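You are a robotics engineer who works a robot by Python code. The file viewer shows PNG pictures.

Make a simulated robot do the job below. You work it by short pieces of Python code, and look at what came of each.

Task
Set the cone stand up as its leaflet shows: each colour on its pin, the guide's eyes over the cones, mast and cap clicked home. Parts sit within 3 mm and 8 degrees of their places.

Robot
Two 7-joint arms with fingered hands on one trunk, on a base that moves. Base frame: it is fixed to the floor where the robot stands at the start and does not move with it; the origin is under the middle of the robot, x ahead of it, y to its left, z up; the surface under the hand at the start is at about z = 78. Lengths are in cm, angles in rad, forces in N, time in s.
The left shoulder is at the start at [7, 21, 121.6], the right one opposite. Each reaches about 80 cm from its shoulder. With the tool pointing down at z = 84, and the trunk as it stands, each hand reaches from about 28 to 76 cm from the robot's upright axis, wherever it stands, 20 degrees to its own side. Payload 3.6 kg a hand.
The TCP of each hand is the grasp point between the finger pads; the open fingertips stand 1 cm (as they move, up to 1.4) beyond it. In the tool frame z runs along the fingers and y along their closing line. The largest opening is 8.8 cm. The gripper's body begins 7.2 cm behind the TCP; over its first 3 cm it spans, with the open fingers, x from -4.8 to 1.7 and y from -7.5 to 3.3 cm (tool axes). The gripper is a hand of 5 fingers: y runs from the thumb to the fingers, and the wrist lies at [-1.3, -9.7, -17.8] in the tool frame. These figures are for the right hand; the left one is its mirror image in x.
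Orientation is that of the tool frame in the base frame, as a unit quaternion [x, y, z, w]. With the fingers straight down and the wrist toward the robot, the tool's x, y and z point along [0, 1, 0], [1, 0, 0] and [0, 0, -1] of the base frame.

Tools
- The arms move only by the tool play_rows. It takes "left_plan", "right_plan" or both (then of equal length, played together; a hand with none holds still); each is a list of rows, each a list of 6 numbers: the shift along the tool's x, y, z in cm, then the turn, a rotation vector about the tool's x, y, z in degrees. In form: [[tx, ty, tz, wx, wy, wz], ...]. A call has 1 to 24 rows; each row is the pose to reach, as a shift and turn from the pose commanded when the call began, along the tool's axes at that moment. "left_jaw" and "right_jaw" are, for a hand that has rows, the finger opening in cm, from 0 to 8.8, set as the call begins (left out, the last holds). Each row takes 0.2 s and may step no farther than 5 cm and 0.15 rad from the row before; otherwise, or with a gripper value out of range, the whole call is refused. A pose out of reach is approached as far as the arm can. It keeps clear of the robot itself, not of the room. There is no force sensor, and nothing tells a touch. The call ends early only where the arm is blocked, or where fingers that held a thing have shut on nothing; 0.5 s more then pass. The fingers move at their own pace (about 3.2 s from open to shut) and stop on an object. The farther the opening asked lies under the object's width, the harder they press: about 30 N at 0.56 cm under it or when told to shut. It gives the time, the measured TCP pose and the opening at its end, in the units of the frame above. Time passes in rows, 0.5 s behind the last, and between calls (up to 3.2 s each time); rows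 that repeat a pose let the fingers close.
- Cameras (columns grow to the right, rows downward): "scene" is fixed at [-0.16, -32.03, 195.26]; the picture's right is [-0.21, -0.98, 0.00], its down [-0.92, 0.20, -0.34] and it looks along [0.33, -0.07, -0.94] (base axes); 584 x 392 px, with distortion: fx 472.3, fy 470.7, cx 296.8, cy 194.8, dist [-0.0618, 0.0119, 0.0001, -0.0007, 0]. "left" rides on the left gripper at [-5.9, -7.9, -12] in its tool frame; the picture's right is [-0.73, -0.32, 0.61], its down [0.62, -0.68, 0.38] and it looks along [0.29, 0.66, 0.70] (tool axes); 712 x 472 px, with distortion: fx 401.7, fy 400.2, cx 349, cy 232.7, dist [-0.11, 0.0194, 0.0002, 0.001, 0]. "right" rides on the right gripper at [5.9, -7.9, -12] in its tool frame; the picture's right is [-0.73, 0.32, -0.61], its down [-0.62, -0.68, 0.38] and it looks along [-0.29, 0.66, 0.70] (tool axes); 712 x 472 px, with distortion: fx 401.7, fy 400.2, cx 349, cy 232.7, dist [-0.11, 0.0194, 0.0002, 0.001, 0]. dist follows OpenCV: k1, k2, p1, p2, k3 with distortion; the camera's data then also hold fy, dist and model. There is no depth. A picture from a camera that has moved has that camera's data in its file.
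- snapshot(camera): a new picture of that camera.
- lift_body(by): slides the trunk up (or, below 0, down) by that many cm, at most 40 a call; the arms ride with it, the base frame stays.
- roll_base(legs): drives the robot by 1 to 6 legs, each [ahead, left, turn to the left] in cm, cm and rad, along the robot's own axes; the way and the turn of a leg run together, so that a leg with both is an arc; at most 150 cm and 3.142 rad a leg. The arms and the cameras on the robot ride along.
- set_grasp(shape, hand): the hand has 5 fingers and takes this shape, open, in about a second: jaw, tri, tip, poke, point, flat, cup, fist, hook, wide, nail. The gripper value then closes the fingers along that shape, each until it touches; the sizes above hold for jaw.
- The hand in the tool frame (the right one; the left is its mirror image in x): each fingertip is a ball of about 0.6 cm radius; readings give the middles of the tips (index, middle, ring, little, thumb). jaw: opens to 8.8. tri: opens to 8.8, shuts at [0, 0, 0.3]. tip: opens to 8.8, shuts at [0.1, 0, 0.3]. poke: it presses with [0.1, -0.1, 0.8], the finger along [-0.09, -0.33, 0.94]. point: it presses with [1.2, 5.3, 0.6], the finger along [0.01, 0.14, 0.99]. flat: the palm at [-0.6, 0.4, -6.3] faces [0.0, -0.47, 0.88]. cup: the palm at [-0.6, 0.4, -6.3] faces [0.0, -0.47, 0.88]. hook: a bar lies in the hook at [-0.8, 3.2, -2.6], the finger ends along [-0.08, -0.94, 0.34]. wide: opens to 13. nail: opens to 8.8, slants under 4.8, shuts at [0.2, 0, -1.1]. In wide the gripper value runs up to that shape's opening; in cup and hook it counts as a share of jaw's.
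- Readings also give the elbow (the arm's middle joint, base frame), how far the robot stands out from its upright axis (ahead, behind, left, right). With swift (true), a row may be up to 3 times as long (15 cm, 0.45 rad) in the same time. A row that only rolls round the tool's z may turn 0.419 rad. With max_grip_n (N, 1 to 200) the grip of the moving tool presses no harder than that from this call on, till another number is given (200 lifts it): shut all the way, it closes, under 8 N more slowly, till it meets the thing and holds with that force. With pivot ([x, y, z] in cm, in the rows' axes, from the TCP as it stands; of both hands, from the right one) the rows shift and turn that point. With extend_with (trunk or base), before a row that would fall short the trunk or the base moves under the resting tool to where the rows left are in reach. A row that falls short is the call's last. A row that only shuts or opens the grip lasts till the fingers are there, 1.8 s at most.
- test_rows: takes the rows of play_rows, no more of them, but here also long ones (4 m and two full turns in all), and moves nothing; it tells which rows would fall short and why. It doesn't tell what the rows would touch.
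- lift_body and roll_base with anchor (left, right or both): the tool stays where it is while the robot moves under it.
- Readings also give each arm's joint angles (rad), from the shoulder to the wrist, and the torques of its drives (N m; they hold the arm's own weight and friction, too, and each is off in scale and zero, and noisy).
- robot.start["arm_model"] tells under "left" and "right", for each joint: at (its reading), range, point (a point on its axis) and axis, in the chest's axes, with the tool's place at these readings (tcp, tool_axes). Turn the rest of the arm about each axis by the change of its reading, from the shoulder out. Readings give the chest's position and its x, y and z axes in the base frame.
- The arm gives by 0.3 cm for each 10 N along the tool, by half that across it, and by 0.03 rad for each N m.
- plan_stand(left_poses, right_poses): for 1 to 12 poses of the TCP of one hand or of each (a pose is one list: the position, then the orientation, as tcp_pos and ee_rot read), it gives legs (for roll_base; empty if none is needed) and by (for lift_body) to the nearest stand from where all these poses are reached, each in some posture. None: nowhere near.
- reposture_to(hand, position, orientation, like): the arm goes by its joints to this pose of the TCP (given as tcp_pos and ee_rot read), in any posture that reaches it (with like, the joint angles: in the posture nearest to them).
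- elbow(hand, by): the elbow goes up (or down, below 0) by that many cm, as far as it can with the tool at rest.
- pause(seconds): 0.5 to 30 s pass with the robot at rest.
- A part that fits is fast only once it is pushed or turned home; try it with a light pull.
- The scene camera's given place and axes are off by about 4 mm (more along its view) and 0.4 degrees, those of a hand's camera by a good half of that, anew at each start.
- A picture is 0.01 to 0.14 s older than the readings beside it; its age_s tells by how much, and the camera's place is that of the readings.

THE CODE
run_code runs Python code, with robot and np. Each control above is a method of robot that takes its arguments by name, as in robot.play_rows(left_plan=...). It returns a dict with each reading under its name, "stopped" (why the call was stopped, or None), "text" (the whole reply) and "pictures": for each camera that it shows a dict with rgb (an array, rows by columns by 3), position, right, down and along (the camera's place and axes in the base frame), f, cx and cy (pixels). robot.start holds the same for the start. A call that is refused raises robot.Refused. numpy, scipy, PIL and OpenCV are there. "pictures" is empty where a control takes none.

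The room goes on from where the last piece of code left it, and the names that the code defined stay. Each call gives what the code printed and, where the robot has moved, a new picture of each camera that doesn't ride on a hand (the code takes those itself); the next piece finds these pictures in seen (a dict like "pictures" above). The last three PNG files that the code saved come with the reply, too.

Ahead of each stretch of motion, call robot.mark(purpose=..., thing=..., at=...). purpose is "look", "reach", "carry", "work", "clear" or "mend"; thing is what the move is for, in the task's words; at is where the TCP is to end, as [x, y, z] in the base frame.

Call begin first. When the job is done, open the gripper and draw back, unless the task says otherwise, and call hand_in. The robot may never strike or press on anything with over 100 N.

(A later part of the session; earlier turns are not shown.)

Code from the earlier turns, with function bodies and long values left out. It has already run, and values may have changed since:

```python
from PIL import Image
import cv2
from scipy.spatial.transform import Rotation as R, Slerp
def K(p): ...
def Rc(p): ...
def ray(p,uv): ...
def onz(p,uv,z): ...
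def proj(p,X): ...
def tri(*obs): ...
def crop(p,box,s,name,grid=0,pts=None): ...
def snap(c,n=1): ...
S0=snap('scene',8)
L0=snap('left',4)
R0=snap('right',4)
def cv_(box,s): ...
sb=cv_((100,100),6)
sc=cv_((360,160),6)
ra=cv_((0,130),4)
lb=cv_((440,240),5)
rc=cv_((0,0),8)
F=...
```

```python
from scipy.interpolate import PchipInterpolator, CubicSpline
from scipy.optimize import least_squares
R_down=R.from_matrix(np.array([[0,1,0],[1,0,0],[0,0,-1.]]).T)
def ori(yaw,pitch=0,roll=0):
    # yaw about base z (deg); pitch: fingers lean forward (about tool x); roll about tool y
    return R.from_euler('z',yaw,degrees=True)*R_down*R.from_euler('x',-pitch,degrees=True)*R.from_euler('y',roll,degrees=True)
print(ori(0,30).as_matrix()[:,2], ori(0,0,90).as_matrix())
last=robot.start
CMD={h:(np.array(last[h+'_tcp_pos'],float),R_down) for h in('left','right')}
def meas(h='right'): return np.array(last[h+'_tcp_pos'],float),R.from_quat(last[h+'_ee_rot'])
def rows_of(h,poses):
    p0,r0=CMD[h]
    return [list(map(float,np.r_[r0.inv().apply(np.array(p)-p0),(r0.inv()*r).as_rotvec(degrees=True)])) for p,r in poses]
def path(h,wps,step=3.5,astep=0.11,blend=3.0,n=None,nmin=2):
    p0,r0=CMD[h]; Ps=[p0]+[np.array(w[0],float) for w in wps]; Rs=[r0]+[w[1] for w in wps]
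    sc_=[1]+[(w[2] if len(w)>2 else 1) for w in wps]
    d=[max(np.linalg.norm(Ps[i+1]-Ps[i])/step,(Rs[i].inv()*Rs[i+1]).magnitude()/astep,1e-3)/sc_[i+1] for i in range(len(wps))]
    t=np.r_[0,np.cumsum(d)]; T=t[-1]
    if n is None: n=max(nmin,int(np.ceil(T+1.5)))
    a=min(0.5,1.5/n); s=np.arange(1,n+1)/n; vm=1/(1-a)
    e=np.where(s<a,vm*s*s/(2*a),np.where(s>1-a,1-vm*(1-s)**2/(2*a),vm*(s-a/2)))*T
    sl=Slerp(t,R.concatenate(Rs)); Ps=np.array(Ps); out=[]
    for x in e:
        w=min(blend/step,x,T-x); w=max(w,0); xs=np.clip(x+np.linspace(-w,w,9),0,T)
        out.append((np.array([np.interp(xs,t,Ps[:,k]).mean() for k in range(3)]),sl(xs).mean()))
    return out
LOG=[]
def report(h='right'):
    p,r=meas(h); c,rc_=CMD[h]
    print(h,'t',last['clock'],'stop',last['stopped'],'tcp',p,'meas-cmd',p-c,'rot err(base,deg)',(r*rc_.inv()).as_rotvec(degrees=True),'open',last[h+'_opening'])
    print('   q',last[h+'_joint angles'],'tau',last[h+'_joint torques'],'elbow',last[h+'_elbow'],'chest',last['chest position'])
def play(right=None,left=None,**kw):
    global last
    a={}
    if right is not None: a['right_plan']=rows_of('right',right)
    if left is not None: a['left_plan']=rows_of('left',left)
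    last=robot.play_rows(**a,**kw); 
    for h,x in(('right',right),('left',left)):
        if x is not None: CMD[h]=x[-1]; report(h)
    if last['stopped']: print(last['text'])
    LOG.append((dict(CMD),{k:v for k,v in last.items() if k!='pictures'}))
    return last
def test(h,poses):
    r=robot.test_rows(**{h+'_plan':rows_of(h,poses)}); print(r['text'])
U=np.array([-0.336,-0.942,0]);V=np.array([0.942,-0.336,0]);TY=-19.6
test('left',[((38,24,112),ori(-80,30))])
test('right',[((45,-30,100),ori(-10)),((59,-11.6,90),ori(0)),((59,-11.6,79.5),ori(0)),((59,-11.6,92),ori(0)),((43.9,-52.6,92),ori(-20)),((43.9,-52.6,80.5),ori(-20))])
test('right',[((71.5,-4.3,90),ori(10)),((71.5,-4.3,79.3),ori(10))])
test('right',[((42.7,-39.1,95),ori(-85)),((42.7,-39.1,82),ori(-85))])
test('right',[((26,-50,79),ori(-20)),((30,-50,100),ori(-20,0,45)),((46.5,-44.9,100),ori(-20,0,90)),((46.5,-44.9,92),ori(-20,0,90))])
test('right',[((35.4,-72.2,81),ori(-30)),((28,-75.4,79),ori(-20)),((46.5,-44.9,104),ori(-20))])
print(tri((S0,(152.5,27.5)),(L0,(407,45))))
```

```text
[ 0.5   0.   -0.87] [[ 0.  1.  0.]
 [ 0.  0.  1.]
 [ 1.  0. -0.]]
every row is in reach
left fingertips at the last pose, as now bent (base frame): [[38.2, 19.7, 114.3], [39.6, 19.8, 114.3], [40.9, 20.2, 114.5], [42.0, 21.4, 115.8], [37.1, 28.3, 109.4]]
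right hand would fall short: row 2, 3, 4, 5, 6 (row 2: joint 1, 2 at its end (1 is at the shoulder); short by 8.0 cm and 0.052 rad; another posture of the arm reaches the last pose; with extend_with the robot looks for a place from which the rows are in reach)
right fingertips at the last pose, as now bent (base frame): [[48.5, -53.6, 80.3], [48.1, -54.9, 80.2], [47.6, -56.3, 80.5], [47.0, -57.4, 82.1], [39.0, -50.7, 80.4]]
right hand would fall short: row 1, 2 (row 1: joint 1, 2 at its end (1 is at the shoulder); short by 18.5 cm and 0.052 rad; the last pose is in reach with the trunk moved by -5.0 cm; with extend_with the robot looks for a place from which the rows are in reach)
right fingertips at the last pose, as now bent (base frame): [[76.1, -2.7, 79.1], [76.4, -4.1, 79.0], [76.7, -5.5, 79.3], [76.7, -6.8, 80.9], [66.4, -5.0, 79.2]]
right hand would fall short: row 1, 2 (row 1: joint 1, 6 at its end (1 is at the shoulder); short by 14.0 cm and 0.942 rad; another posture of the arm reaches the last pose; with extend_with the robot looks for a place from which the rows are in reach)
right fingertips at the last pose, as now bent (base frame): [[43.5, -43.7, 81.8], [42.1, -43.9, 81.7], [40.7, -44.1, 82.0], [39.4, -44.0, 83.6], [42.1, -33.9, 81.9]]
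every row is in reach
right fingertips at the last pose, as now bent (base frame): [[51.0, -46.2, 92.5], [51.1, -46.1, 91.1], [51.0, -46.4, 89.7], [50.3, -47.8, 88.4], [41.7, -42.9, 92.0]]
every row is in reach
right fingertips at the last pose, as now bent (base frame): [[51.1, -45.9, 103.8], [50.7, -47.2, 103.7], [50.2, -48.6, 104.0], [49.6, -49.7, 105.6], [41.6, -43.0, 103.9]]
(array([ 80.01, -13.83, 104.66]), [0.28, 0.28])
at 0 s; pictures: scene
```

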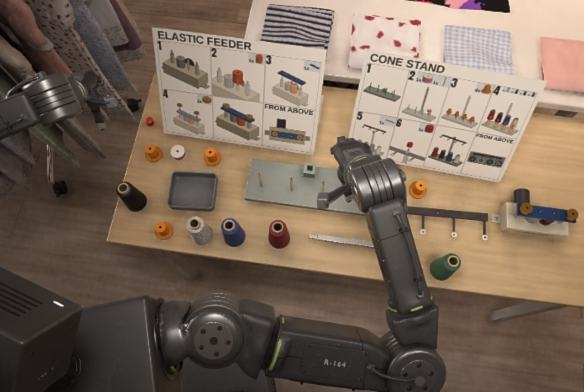

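```python
AM=robot.start['arm_model']
def fk(h,q,chest=None,axes=None):
    m=AM[h]; Rm=np.eye(3); t=np.zeros(3); pts=[]
    for i in range(7):
        p=np.array(m['point'][i]); a=np.array(m['axis'][i]); a=a/np.linalg.norm(a)
        pts.append(Rm@p+t)
        Ri=R.from_rotvec(a*(q[i]-m['at'][i])).as_matrix()
        t=t+Rm@(p-Ri@p); Rm=Rm@Ri
    tcp=Rm@np.array(m['tcp'])+t; Rt=Rm@np.array(m['tool_axes']).T
    c=np.array(last['chest position'] if chest is None else chest); A=np.eye(3) if axes is None else np.array(axes).T
    return A@tcp+c,R.from_matrix(A@Rt),np.array(pts)@A.T+c
def ik(h,p,r,q0,chest=None,wq=0.3):
    rg=np.array(AM[h]['range']); mid=rg.mean(1); hw=(rg[:,1]-rg[:,0])/2
    def f(q):
        t,rt,_=fk(h,q,chest); return np.r_[(t-p)*3,(rt*r.inv()).as_rotvec()*90,wq*((q-mid)/hw)**3,0.05*(q-q0)]
    s=least_squares(f,np.clip(q0,rg[:,0]+1e-3,rg[:,1]-1e-3),bounds=(rg[:,0],rg[:,1]))
    t,rt,pts=fk(h,s.x,chest); return s.x,round(np.linalg.norm(t-p),2),round((rt*r.inv()).magnitude(),3),pts[3]
print(fk('right',last['right_joint angles'],axes=last['chest axes'])[0])
q0=np.array([1.0,0.6,1.0,1.2,0,-0.8,0])
tg={'bob':((59,-11.6,79.5),ori(0)),'bobup':((59,-11.6,92),ori(0)),'mid':((47,-25,100),ori(-10)),'ps':((43.9,-52.6,80.5),ori(-20)),'cap':((71.5,-4.3,79.3),ori(10)),'p2a':((42.7,-39.1,82),ori(-85)),'p2aup':((42.7,-39.1,100),ori(-85)),'p2b':((42.7,-39.1,82),ori(40)),'p2bup':((42.7,-39.1,100),ori(40)),'mast':((26,-50,79),ori(-20)),'mastin':((46.5,-44.9,92),ori(-20,0,90)),'guide':((28,-75.4,79),ori(-20)),'gtop':((46.5,-44.9,104),ori(-20)),'black':((48,1.2,87),ori(10)),'seatA':((61.5,-4.4,81),ori(10)),'seatC':((38,-5,81),ori(10)),'red':((30.3,-33.7,87),ori(-10)),'redup':((30.3,-33.7,100),ori(-10))}
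for cz in(121.6,114):
  print(cz)
  for k,(p,r) in tg.items(): print(k,*ik('right',np.array(p),r,q0,chest=(0.13,-.22,cz)))
```

```text
[ 31.18 -47.2  112.55]
121.6
bob [ 0.82  0.47 -1.21  1.39  0.39 -1.04  1.03] 0.0 0.0 [ 28.52 -32.64 103.01]
bobup [ 1.39  0.61 -1.7   1.65  0.77 -1.1   1.29] 0.0 0.0 [ 33.17 -36.32 116.55]
mid [ 1.66  1.19 -1.81  2.26  0.85 -1.26  1.4 ] 0.0 0.0 [ 20.95 -48.47 122.22]
ps [-0.23  1.06 -0.    1.56  0.76 -0.75  0.5 ] 0.0 0.0 [  6.36 -47.76 106.31]
cap [ 1.08 -0.16 -0.79  0.2   0.5  -0.58  0.24] 1.7 0.023 [ 34.27 -14.2  109.28]
p2a [ 0.31 -0.38  0.65  1.83 -0.94 -1.36  0.75] 0.0 0.0 [ 18.17 -11.49  94.62]
p2aup [ 0.82 -0.4   0.87  1.95 -1.19 -1.41  0.28] 5.89 0.047 [ 29.52 -11.14 103.23]
p2b [-0.11  1.16 -0.23  1.68  1.55 -0.77 -0.74] 0.0 0.0 [  8.37 -48.99 108.75]
p2bup [-0.42  1.37  0.44  1.93  1.69 -1.06 -0.49] 0.0 0.0 [  7.32 -51.37 116.18]
mast [-0.65  0.33  0.74  1.98  0.74 -0.98 -0.16] 0.0 0.0 [ -8.62 -32.85  97.8 ]
mastin [-0.02  0.65  0.42  1.08  2.24 -1.2  -0.18] 0.0 0.0 [  9.17 -40.59  97.94]
guide [-0.05  0.96  0.67  0.58  1.32 -0.93 -1.02] 0.0 0.0 [  8.39 -47.19 105.41]
gtop [-0.33  1.51  0.37  2.01  1.07 -1.18  0.84] 0.0 0.0 [  9.17 -51.73 119.93]
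black [ 0.11 -0.35 -0.36  1.84 -0.37 -1.41  0.08] 0.0 0.0 [12.84 -9.73 93.63]
seatA [ 0.9   0.29 -1.21  1.21  0.47 -0.98  0.83] 0.0 0.0 [ 31.21 -27.12 103.72]
seatC [-0.21  0.01 -0.48  2.13 -0.25 -1.31  0.26] 0.0 0.0 [  3.23 -20.14  91.08]
red [-0.79  0.68  0.36  2.48  0.4  -1.13  0.57] 0.0 0.0 [ -7.58 -41.25 103.45]
redup [-1.01  1.11  0.96  2.51  1.01 -1.23  0.74] 3.94 0.08 [ -1.92 -49.6  114.12]
114
bob [ 1.19  0.59 -1.57  1.57  0.63 -1.08  1.24] 0.0 0.0 [ 32.15 -35.58 104.02]
bobup [ 1.66  0.62 -1.83  1.72  0.98 -1.11  1.3 ] 0.0 0.0 [ 33.4  -36.67 115.83]
mid [ 2.03  1.17 -1.96  2.26  1.11 -1.3   1.33] 0.0 0.0 [ 20.21 -48.3  119.52]
ps [-0.39  1.19  0.21  1.73  0.87 -0.87  0.56] 0.0 0.0 [  5.5  -49.79 103.05]
cap [ 1.14 -0.04 -1.01  0.48  0.66 -0.82  0.37] 0.0 0.0 [ 35.39 -17.47 102.87]
p2a [ 0.44 -0.4   0.69  1.95 -1.   -1.41  0.57] 1.79 0.035 [ 21.35 -10.81  88.84]
p2aup [ 1.2  -0.4   1.03  1.92 -1.43 -1.41  0.09] 7.0 0.018 [ 34.68 -11.37 104.88]
p2b [-0.25  1.34 -0.03  1.83  1.64 -0.8  -0.62] 0.0 0.0 [  8.   -50.91 106.54]
p2bup [-0.42  1.44  0.63  1.93  1.79 -1.21 -0.42] 0.0 0.0 [  8.13 -51.69 111.07]
mast [-0.77  0.45  0.85  2.16  0.82 -1.1   0.02] 0.0 0.0 [-10.31 -36.48  93.68]
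mastin [-0.1   0.69  0.52  1.35  2.18 -1.12  0.07] 0.0 0.0 [  7.19 -41.76  91.24]
guide [-0.39  1.02  0.78  0.92  1.39 -0.99 -0.73] 0.0 0.0 [  3.51 -48.35 100.18]
gtop [ 0.84  1.56 -0.58  1.97  1.22 -1.34  0.77] 0.0 0.0 [ 10.05 -51.7  114.56]
black [ 1.7   0.32 -2.02  1.95  0.83 -1.16  1.73] 0.0 0.0 [ 36.71 -28.34 116.79]
seatA [ 1.21  0.39 -1.51  1.39  0.71 -1.03  1.02] 0.0 0.0 [ 34.5  -30.1  103.78]
seatC [-0.3  -0.4  -0.33  2.3  -0.4  -1.41 -0.19] 0.43 0.018 [ 1.4  -8.22 86.59]
red [-0.9   0.98  0.64  2.51  0.72 -1.16  0.73] 2.85 0.048 [ -3.91 -47.52 102.57]
redup [-1.13  1.23  1.44  2.51  1.35 -1.41  0.77] 3.71 0.083 [  0.22 -50.92 110.51]
at 0 s; pictures: none, as the robot has not moved
```

```python
def mount(p,h,rd):
    t=np.array(rd[h+'_tcp_pos']); r=R.from_quat(rd[h+'_ee_rot'])
    return r.inv().apply(p['position']-t), r.inv()*R.from_matrix(Rc(p))
MT={'right':mount(R0,'right',robot.start),'left':mount(L0,'left',robot.start)}
print(MT['right'][0],MT['right'][1].as_matrix().T, robot.start['right_ee_rot'],repr(R0['position']))
def vcam(p,r,h='right'):
    c=dict(R0); M=(r*MT[h][1]).as_matrix(); c.update(position=np.array(p)+r.apply(MT[h][0]),right=M[:,0],down=M[:,1],along=M[:,2]); return c
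pins=np.array([[45.48,-31.38],[42.74,-39.12],[39.89,-46.78],[37.16,-54.55]])
def preview(p,r,bg,h='right'):
    c=vcam(p,r,h); a=bg['rgb'].copy()
    def seg(A,B,col):
        X=np.linspace(A,B,20); Xc=(X-c['position'])@Rc(c); ok=(Xc[:,2]>0)&(np.hypot(Xc[:,0],Xc[:,1])<1.5*Xc[:,2])
        if ok.sum()>1: cv2.polylines(a,[proj(c,X[ok]).astype(np.int32)],False,col,2)
    for q in pins: seg([*q,79],[*q,86.5],(0,255,0))
    seg([43.9,-52.6,79],[43.9,-52.6,82],(0,255,255)); seg([46.5,-44.9,79],[46.5,-44.9,82],(255,0,0))
    cs=[[43.08,-26.42,79],[53.95,-30.34,79],[42.88,-60.72,79],[32.08,-56.77,79]]
    for i in range(4): seg(cs[i],cs[(i+1)%4],(255,255,0))
    return a
Image.fromarray(np.vstack([np.hstack([preview((38,-44,102),ori(-20),R0),preview((41,-38,100),ori(-20),R0)]),np.hstack([preview((43.9,-52.6,85),ori(-20),R0),preview((38,24,112),ori(-80,30),L0,'left')])])).save('a.png')
print(ik('right',np.array((40,-42,100)),ori(-15),np.array([0,1,-.3,2.1,.6,-1.1,1.])))
```

```text
[  6.13  -7.84 -12.04] [[-0.72  0.32 -0.61]
 [-0.63 -0.68  0.38]
 [-0.29  0.66  0.69]] [0.707, 0.707, 0.001, -0.002] array([ 23.71, -41.41, 124.51])
(array([-0.7 ,  1.23,  0.72,  2.26,  0.94, -1.24,  0.75]), np.float64(0.0), 0.0, array([  3.06, -50.59, 113.8 ]))
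at 0 s; pictures: a.png
```

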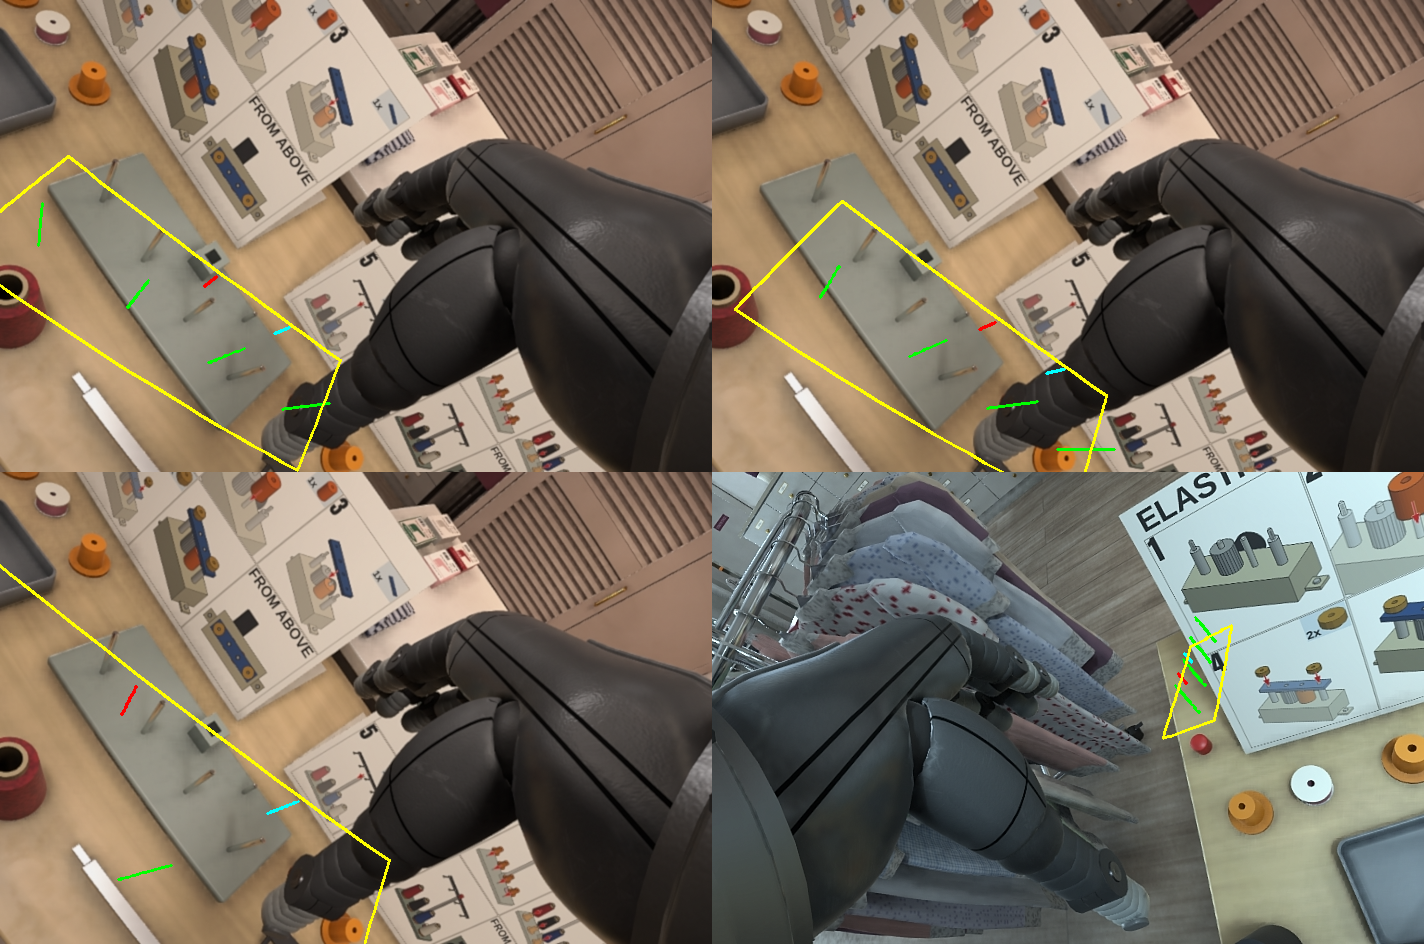

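```python
for i in range(2):
    r=robot.snapshot(camera='right'); print(r['text']); print({k:v for k,v in r.items() if k not in('pictures','text')}); print(r['pictures']['right']['position'])
print(MT['left'][0])
M=Rc(R0); print(R_down.as_matrix().T@M)
```

```text
taken
{'stopped': None, 'taken': ''}
[ 23.71 -41.41 124.51]
taken
{'stopped': None, 'taken': ''}
[ 23.71 -41.41 124.51]
[ -5.95  -7.97 -11.98]
[[-0.73 -0.62 -0.29]
 [ 0.32 -0.68  0.66]
 [-0.61  0.38  0.7 ]]
at 0 s; pictures: none, as the robot has not moved
```

```python
robot.mark(purpose="reach",thing="bobbin",at=[59,-11.6,79.6])
last=robot.set_grasp(shape='tri',hand='right'); print(last['text'])
R0b=snap('right',2); print(mount(R0b,'right',last)[0],R0b['position'])
tp=np.array([42.,-38,99]); tr=ori(-20)
last=robot.reposture_to(hand='right',position=list(tp),orientation=list(map(float,tr.as_quat())),like=[0.0,0.95,-0.35,2.25,0.55,-1.25,1.0])
CMD['right']=(tp,tr); report(); print(last['text'])
R1=snap('right',4); S1=snap('scene',6); print(mount(R1,'right',last)[0],R1['position'],vcam(tp,tr)['position'])
crop(R1,(0,0,712,472),2,'a.png'); crop(S1,(290,160,510,270),6,'b.png',20)
```

```text
clock: 0.9
left_tcp_pos: [55.5, -3.61, 113.82]
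left_ee_rot: [0.707, 0.707, 0.0, -0.002]
left_opening: 8.78
left_shape: jaw
left_fingertips: [[-0.53, 4.93, 0.17], [0.91, 4.96, 0.24], [2.32, 5.01, -0.06], [3.6, 4.78, -1.63], [0.01, -4.99, 0.04]]
left_joint angles: [1.902, 0.236, -1.667, 1.581, 1.26, -1.412, 1.386]
left_joint torques: [14.01, 2.79, 3.33, -0.44, -0.5, 0.08, 0.34]
left_elbow: [35.94, 25.31, 131.13]
right_tcp_pos: [31.51, -47.47, 112.44]
right_ee_rot: [0.707, 0.707, 0.001, -0.002]
right_opening: 8.65
right_shape: tri
right_fingertips: [[0.65, 4.9, 0.22], [-0.73, 5.01, 0.32], [-2.06, -0.62, -4.32], [-3.09, -0.75, -4.68], [-0.06, -5.05, 0.15]]
right_joint angles: [-1.134, 1.065, 1.632, 2.203, 1.581, -1.414, 0.129]
right_joint torques: [1.07, 4.91, 4.82, -0.28, 0.01, 0.58, -0.08]
right_elbow: [-4.22, -49.13, 116.47]
trunk travel left (down, up): [-75.2, 18.8]
robot x, y, heading: [0.05, 0.09, 0.001]
stands out: [61.9, 26.7, 31.1, 55.8]
chest position: [0.12, -0.22, 121.61]
chest axes: [[1.0, 0.0, -0.0018], [0.0, 1.0, 0.0017], [0.0018, -0.0017, 1.0]]
[  6.12  -7.82 -12.05] [ 23.71 -41.4  124.53]
right t 4.3 stop None tcp [ 42.28 -38.    98.93] meas-cmd [ 0.28  0.   -0.07] rot err(base,deg) [ 0.06  0.32 -0.04] open 8.65
   q [0.586, 1.642, -0.798, 2.3, 0.855, -1.101, 1.251] tau [5.14, 8.42, 5.27, 0.14, -0.3, 0.18, -0.11] elbow [8.7, -51.87, 122.73] chest [0.35, -0.2, 121.44]
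clock: 4.3
left_tcp_pos: [55.48, -3.6, 113.74]
left_ee_rot: [0.707, 0.707, 0.0, -0.002]
left_opening: 8.78
left_shape: jaw
left_fingertips: [[-0.53, 4.93, 0.17], [0.91, 4.96, 0.24], [2.32, 5.01, -0.06], [3.6, 4.78, -1.63], [0.01, -4.99, 0.04]]
left_joint angles: [1.902, 0.237, -1.667, 1.587, 1.26, -1.412, 1.389]
left_joint torques: [14.14, 2.86, 4.34, 0.29, -0.58, 0.04, 0.36]
left_elbow: [35.94, 25.31, 131.13]
right_tcp_pos: [42.28, -38.0, 98.93]
right_ee_rot: [0.819, 0.573, -0.002, -0.002]
right_opening: 8.65
right_shape: tri
right_fingertips: [[0.65, 4.9, 0.22], [-0.73, 5.01, 0.32], [-2.09, -0.64, -4.61], [-3.06, -0.66, -5.08], [-0.06, -5.05, 0.15]]
right_joint angles: [0.586, 1.642, -0.798, 2.3, 0.855, -1.101, 1.251]
right_joint torques: [5.14, 8.42, 5.27, 0.14, -0.3, 0.18, -0.11]
right_elbow: [8.7, -51.87, 122.73]
trunk travel left (down, up): [-75.2, 18.8]
robot x, y, heading: [0.05, 0.09, 0.001]
stands out: [61.9, 26.7, 31.2, 58.7]
chest position: [0.35, -0.2, 121.44]
chest axes: [[1.0, 0.0, -0.0025], [0.0, 1.0, 0.0015], [0.0025, -0.0015, 1.0]]
[  5.84  -7.9  -12.06] [ 36.93 -29.82 111.03] [ 36.73 -29.56 111.04]
at 4 s; pictures: scene, a.png, b.png
```

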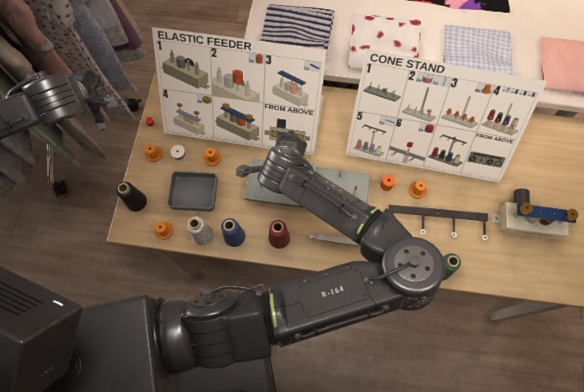

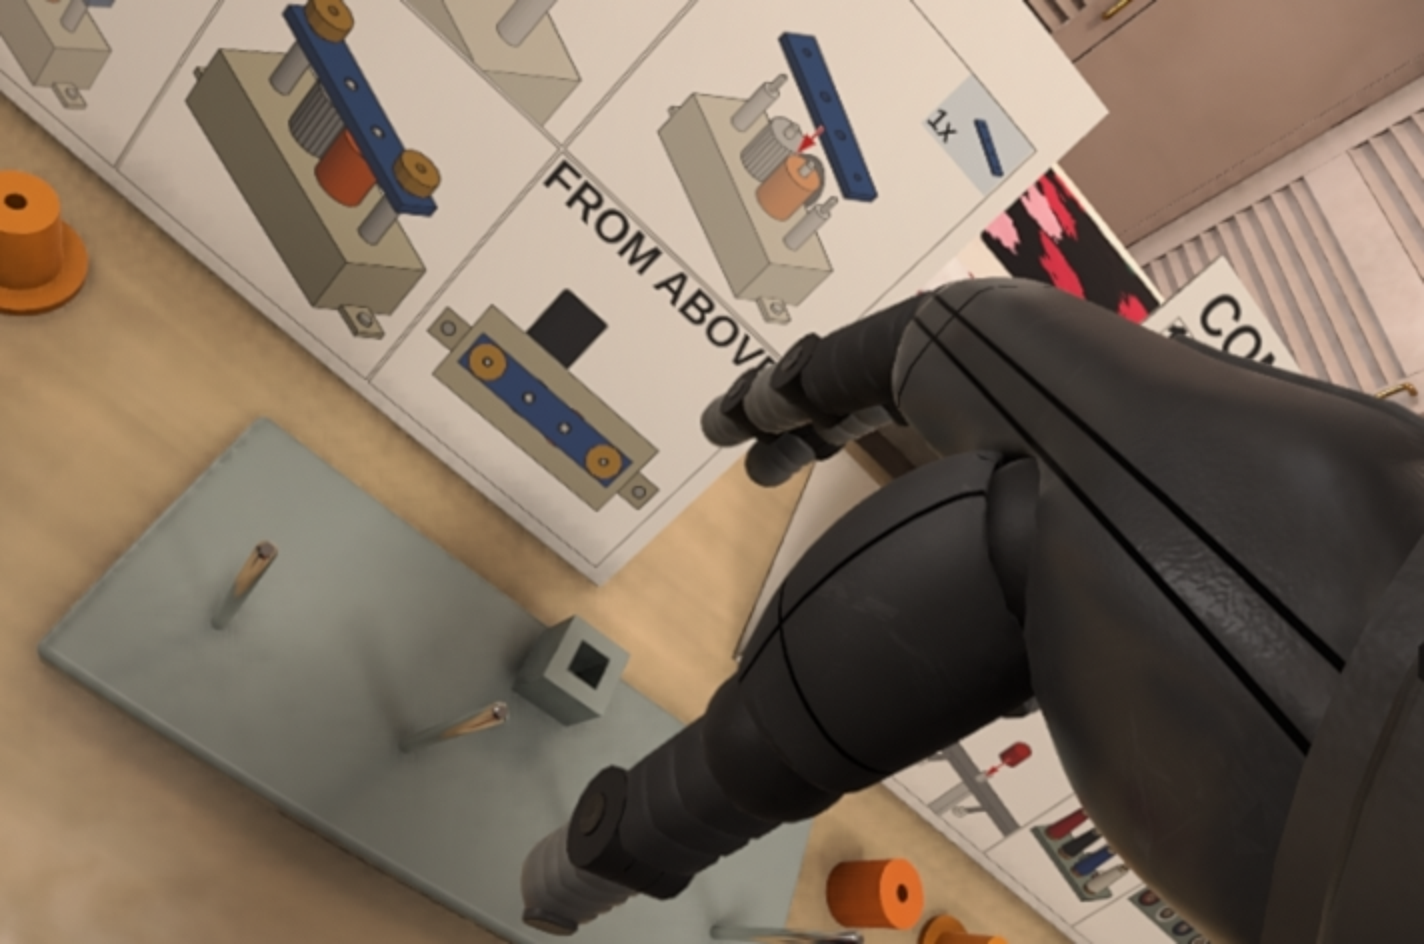

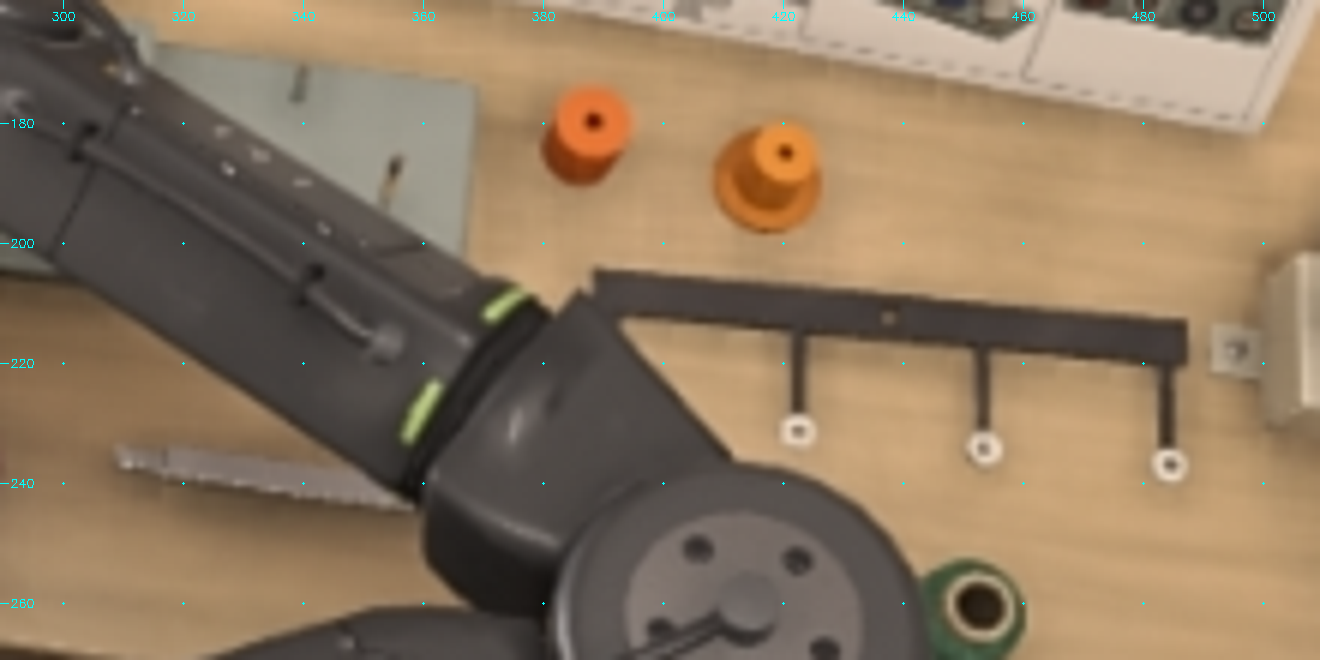

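```python
PICS={'S0':S0,'L0':L0,'R0':R0,'R1':R1,'S1':S1}
R0['rd']=robot.start; R1['rd']=last; L0['rd']=robot.start; R1['cmd']=CMD['right']
def shot(name,c='right',n=4):
    p=snap(c,n); p['rd']={k:v for k,v in last.items() if k!='pictures'}; p['cmd']=CMD.get(c); PICS[name]=p; globals()[name]=p
    if c!='scene': print(name,'mount',mount(p,c,last)[0],(mount(p,c,last)[1]*MT[c][1].inv()).as_rotvec(degrees=True))
    return p
pl=path('left',[((40,24,114),ori(-75,30))])
pr=path('right',[((52,-23,95),ori(-14)),((58.6,-11.6,86),ori(-10))],n=len(pl))
print(len(pl)); test('left',pl); test('right',pr)
crop(R1,(0,190,340,472),4,'a.png',20)
```

```text
15
every row is in reach
left fingertips at the last pose, as now bent (base frame): [[40.5, 19.7, 116.3], [41.9, 20.0, 116.3], [43.2, 20.5, 116.5], [44.2, 21.8, 117.8], [38.8, 28.2, 111.4]]
every row is in reach
right fingertips at the last pose, as now bent (base frame): [[63.5, -11.8, 85.8], [63.4, -13.2, 85.7], [57.6, -13.6, 90.6], [57.4, -14.5, 91.1], [53.7, -10.7, 85.9]]
at 4 s; pictures: scene, a.png
```

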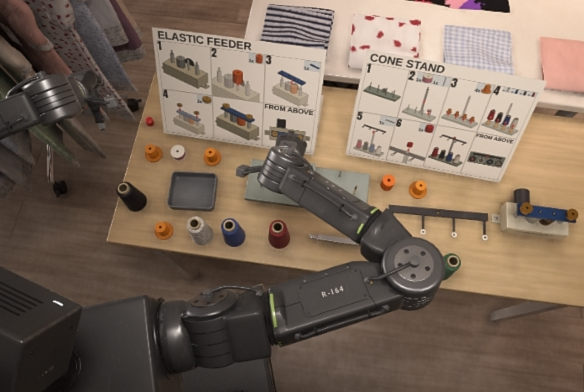

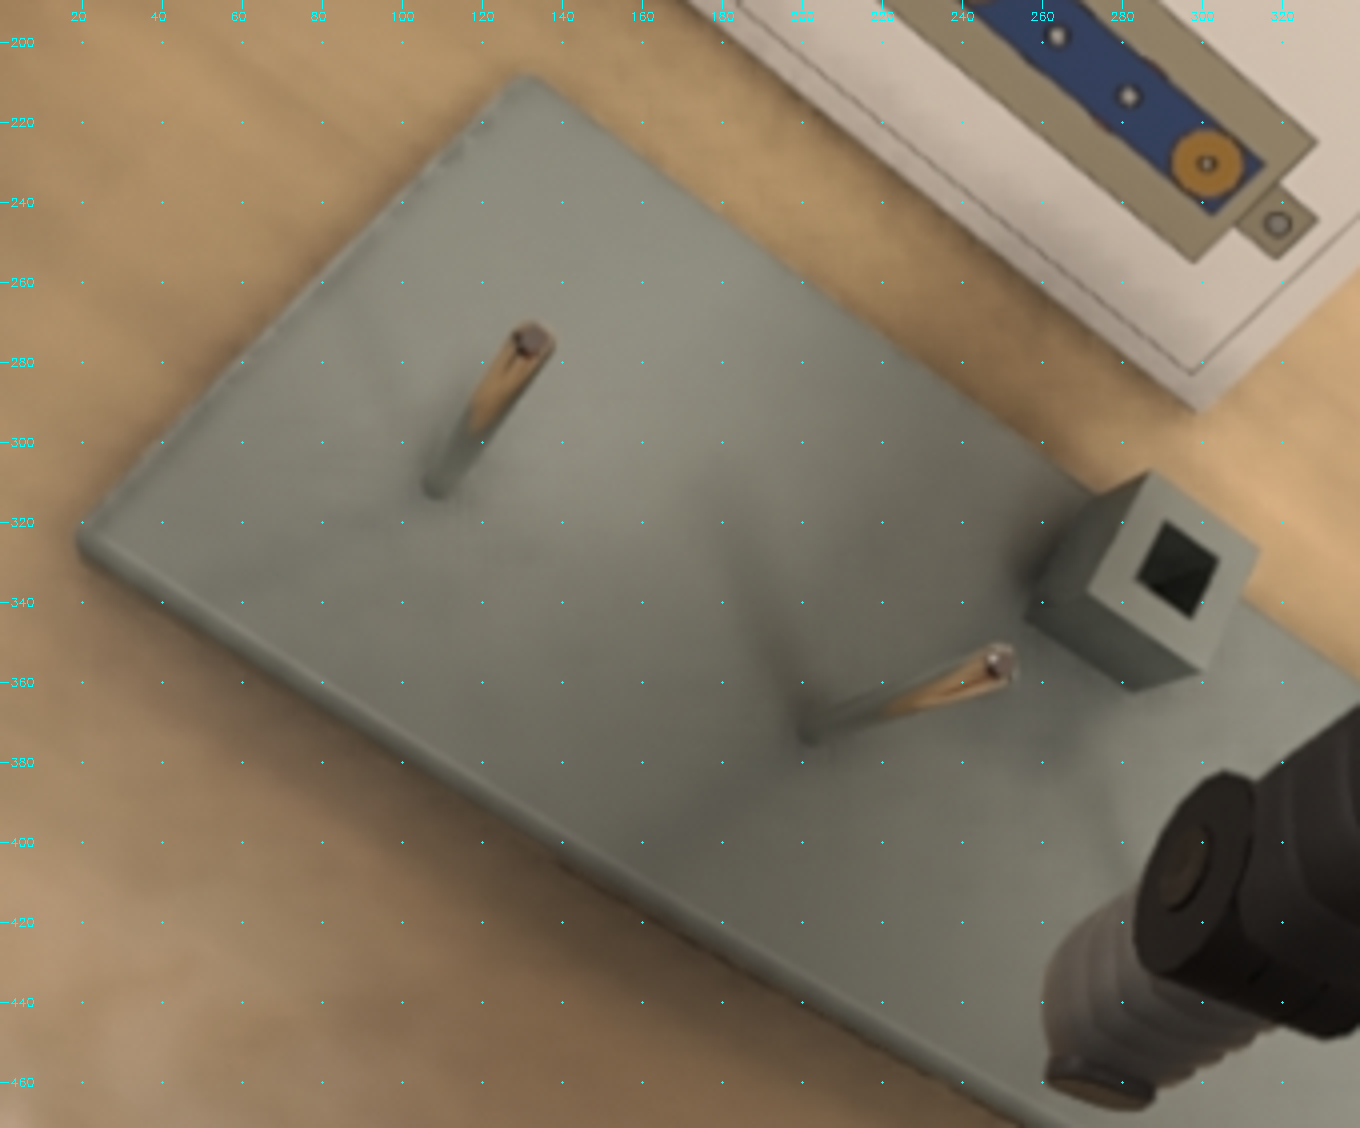

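```python
print('wheel',tri((L0,(423,260)),(S0,(133,105))), onz(S0,(60,187),3))
for uv in[(95,25),(0,210),(105,130),(85,150),(45,165),(60,180)]:
    print(uv,ray(L0,uv)[1],[onz(L0,uv,z) for z in(110,100)])
r1=cv_((0,190),4)
for k,a,b in[('p1t',ra(461,124),r1(530,339)),('p2t',ra(650,401),r1(1002,663)),('sock',ra(853,508),r1(1178,569)),('p1b',ra(408,283),r1(436,487)),('p2b',ra(573,521),r1(810,733)),('leaf',ra(951,474),r1(1199,415)),('BL',ra(571,91),r1(524,70))]:
    print(k,*tri((R0,a),(R1,b)))
```

```text
wheel (array([133.12,  21.88,  -5.63]), [0.72, 0.72]) [92.09 55.16  3.  ]
(95, 25) [ 0.94  0.33 -0.05] [array([351.76,  96.28, 110.  ]), array([544.56, 163.37, 100.  ])]
(0, 210) [ 0.73  0.68 -0.07] [array([216.15, 148.62, 110.  ]), array([323.01, 248.87, 100.  ])]
(105, 130) [ 0.86  0.48 -0.17] [array([128.41,  35.81, 110.  ]), array([179.67,  64.59, 100.  ])]
(85, 150) [ 0.83  0.53 -0.15] [array([133.05,  45.25, 110.  ]), array([187.26,  80.01, 100.  ])]
(45, 165) [ 0.8   0.59 -0.1 ] [array([171.76,  82.01, 110.  ]), array([250.49, 140.05, 100.  ])]
(60, 180) [ 0.79  0.6  -0.14] [array([136.93,  58.48, 110.  ]), array([193.58, 101.62, 100.  ])]
p1t [ 44.94 -31.64  88.64] [0.06, 0.06]
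p2t [ 42.24 -39.15  88.67] [0.07, 0.07]
sock [ 46.18 -44.84  83.17] [0.05, 0.05]
p1b [ 44.91 -31.67  80.26] [0.03, 0.03]
p2b [ 42.24 -39.19  80.22] [0.01, 0.01]
leaf [ 51.31 -46.99  79.31] [0.01, 0.01]
BL [ 53.38 -30.57  79.89] [0.02, 0.02]
at 4 s; pictures: none, as the robot has not moved
```

```python
robot.mark(purpose="reach",thing="bobbin",at=[58.6,-11.6,80])
pr=path('right',[((52,-23,96),ori(-14)),((58.3,-11.8,87),ori(-10))],n=len(pl))
play(right=pr,left=pl,right_jaw=5.6)
shot('R2'); shot('L2','left'); shot('S2','scene',8)
crop(R2,(0,0,712,472),2,'a.png'); crop(L2,(0,0,712,472),2,'b.png'); crop(S2,(230,145,450,270),6,'c.png',20)
print(last['right_fingertips'])
```

```text
right t 8.6 stop None tcp [ 58.2  -11.63  87.01] meas-cmd [-0.1   0.17  0.01] rot err(base,deg) [-0.   -0.    0.02] open 5.75
   q [1.183, 0.569, -1.567, 1.614, 0.578, -1.227, 1.429] tau [13.37, 1.62, 5.34, 1.32, -0.4, 0.17, -0.09] elbow [32.61, -35.21, 111.11] chest [0.25, 0.17, 121.58]
left t 8.6 stop None tcp [ 39.93  24.03 114.05] meas-cmd [-0.07  0.03  0.05] rot err(base,deg) [-0.03 -0.03 -0.01] open 8.78
   q [1.66, 1.592, -1.557, 2.068, 2.609, -0.948, -1.133] tau [4.56, 1.02, 4.79, 0.97, 0.53, 0.24, 0.39] elbow [9.28, 51.67, 121.81] chest [0.25, 0.17, 121.58]
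R2 mount [  5.98  -7.68 -11.94] [-0.06  0.3   0.16]
L2 mount [ -5.89  -7.9  -12.  ] [-0.09  0.1   0.14]
[[0.72, 3.38, 0.31], [-0.72, 3.42, 0.24], [-2.09, -0.64, -4.61], [-3.03, -0.76, -5.23], [0.0, -3.47, 0.31]]
at 9 s; pictures: scene, a.png, b.png, c.png
```

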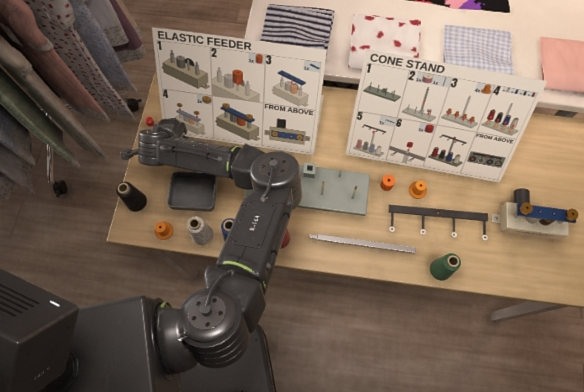

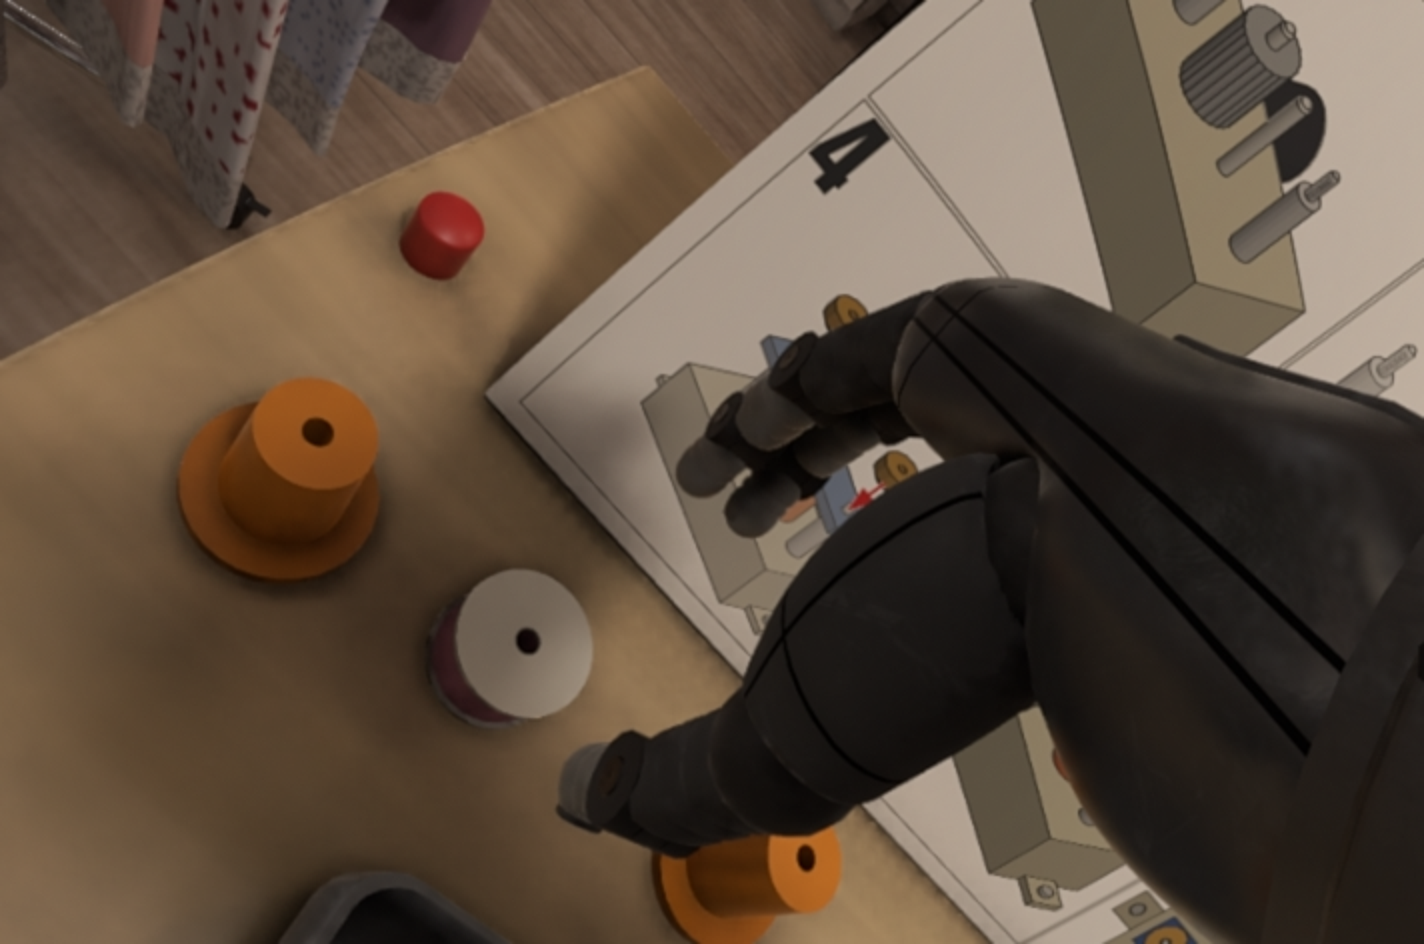

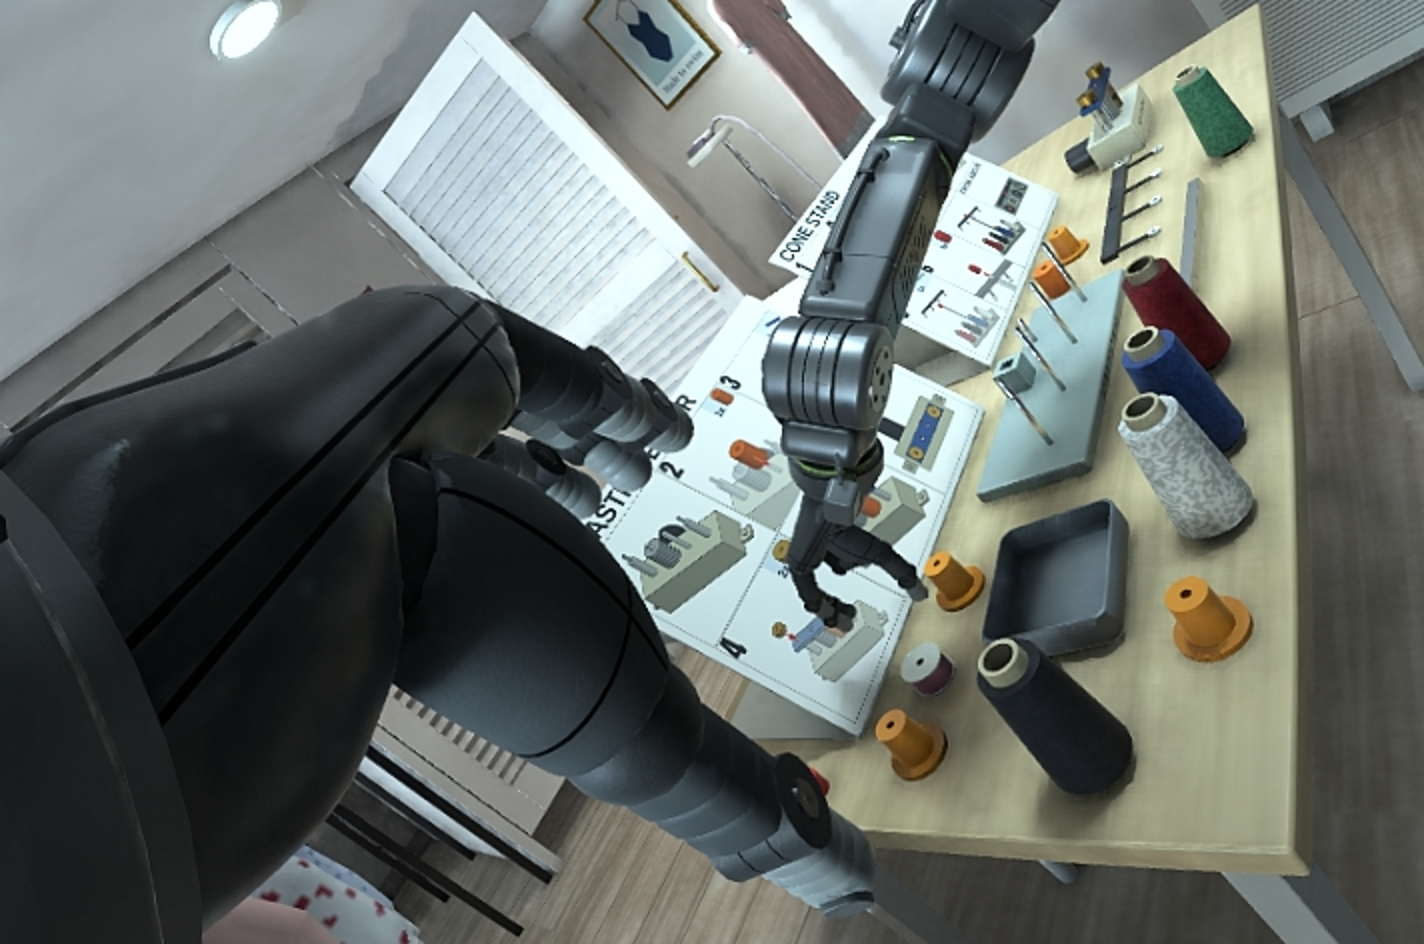

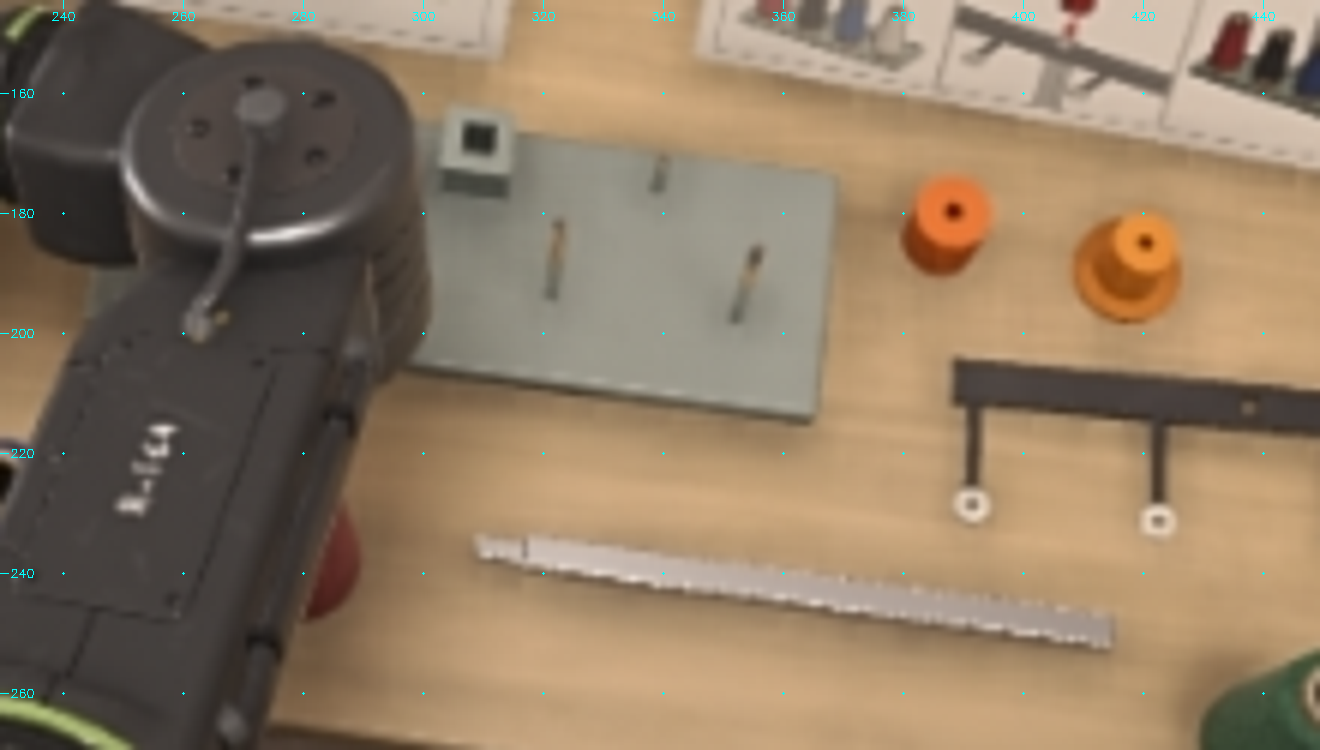

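```python
crop(L2,(470,20,640,190),8,'a.png',20)
crop(L2,(470,150,640,300),8,'b.png',20)
crop(L2,(400,260,640,410),6,'c.png',20)
```

```text
at 9 s; pictures: a.png, b.png, c.png
```

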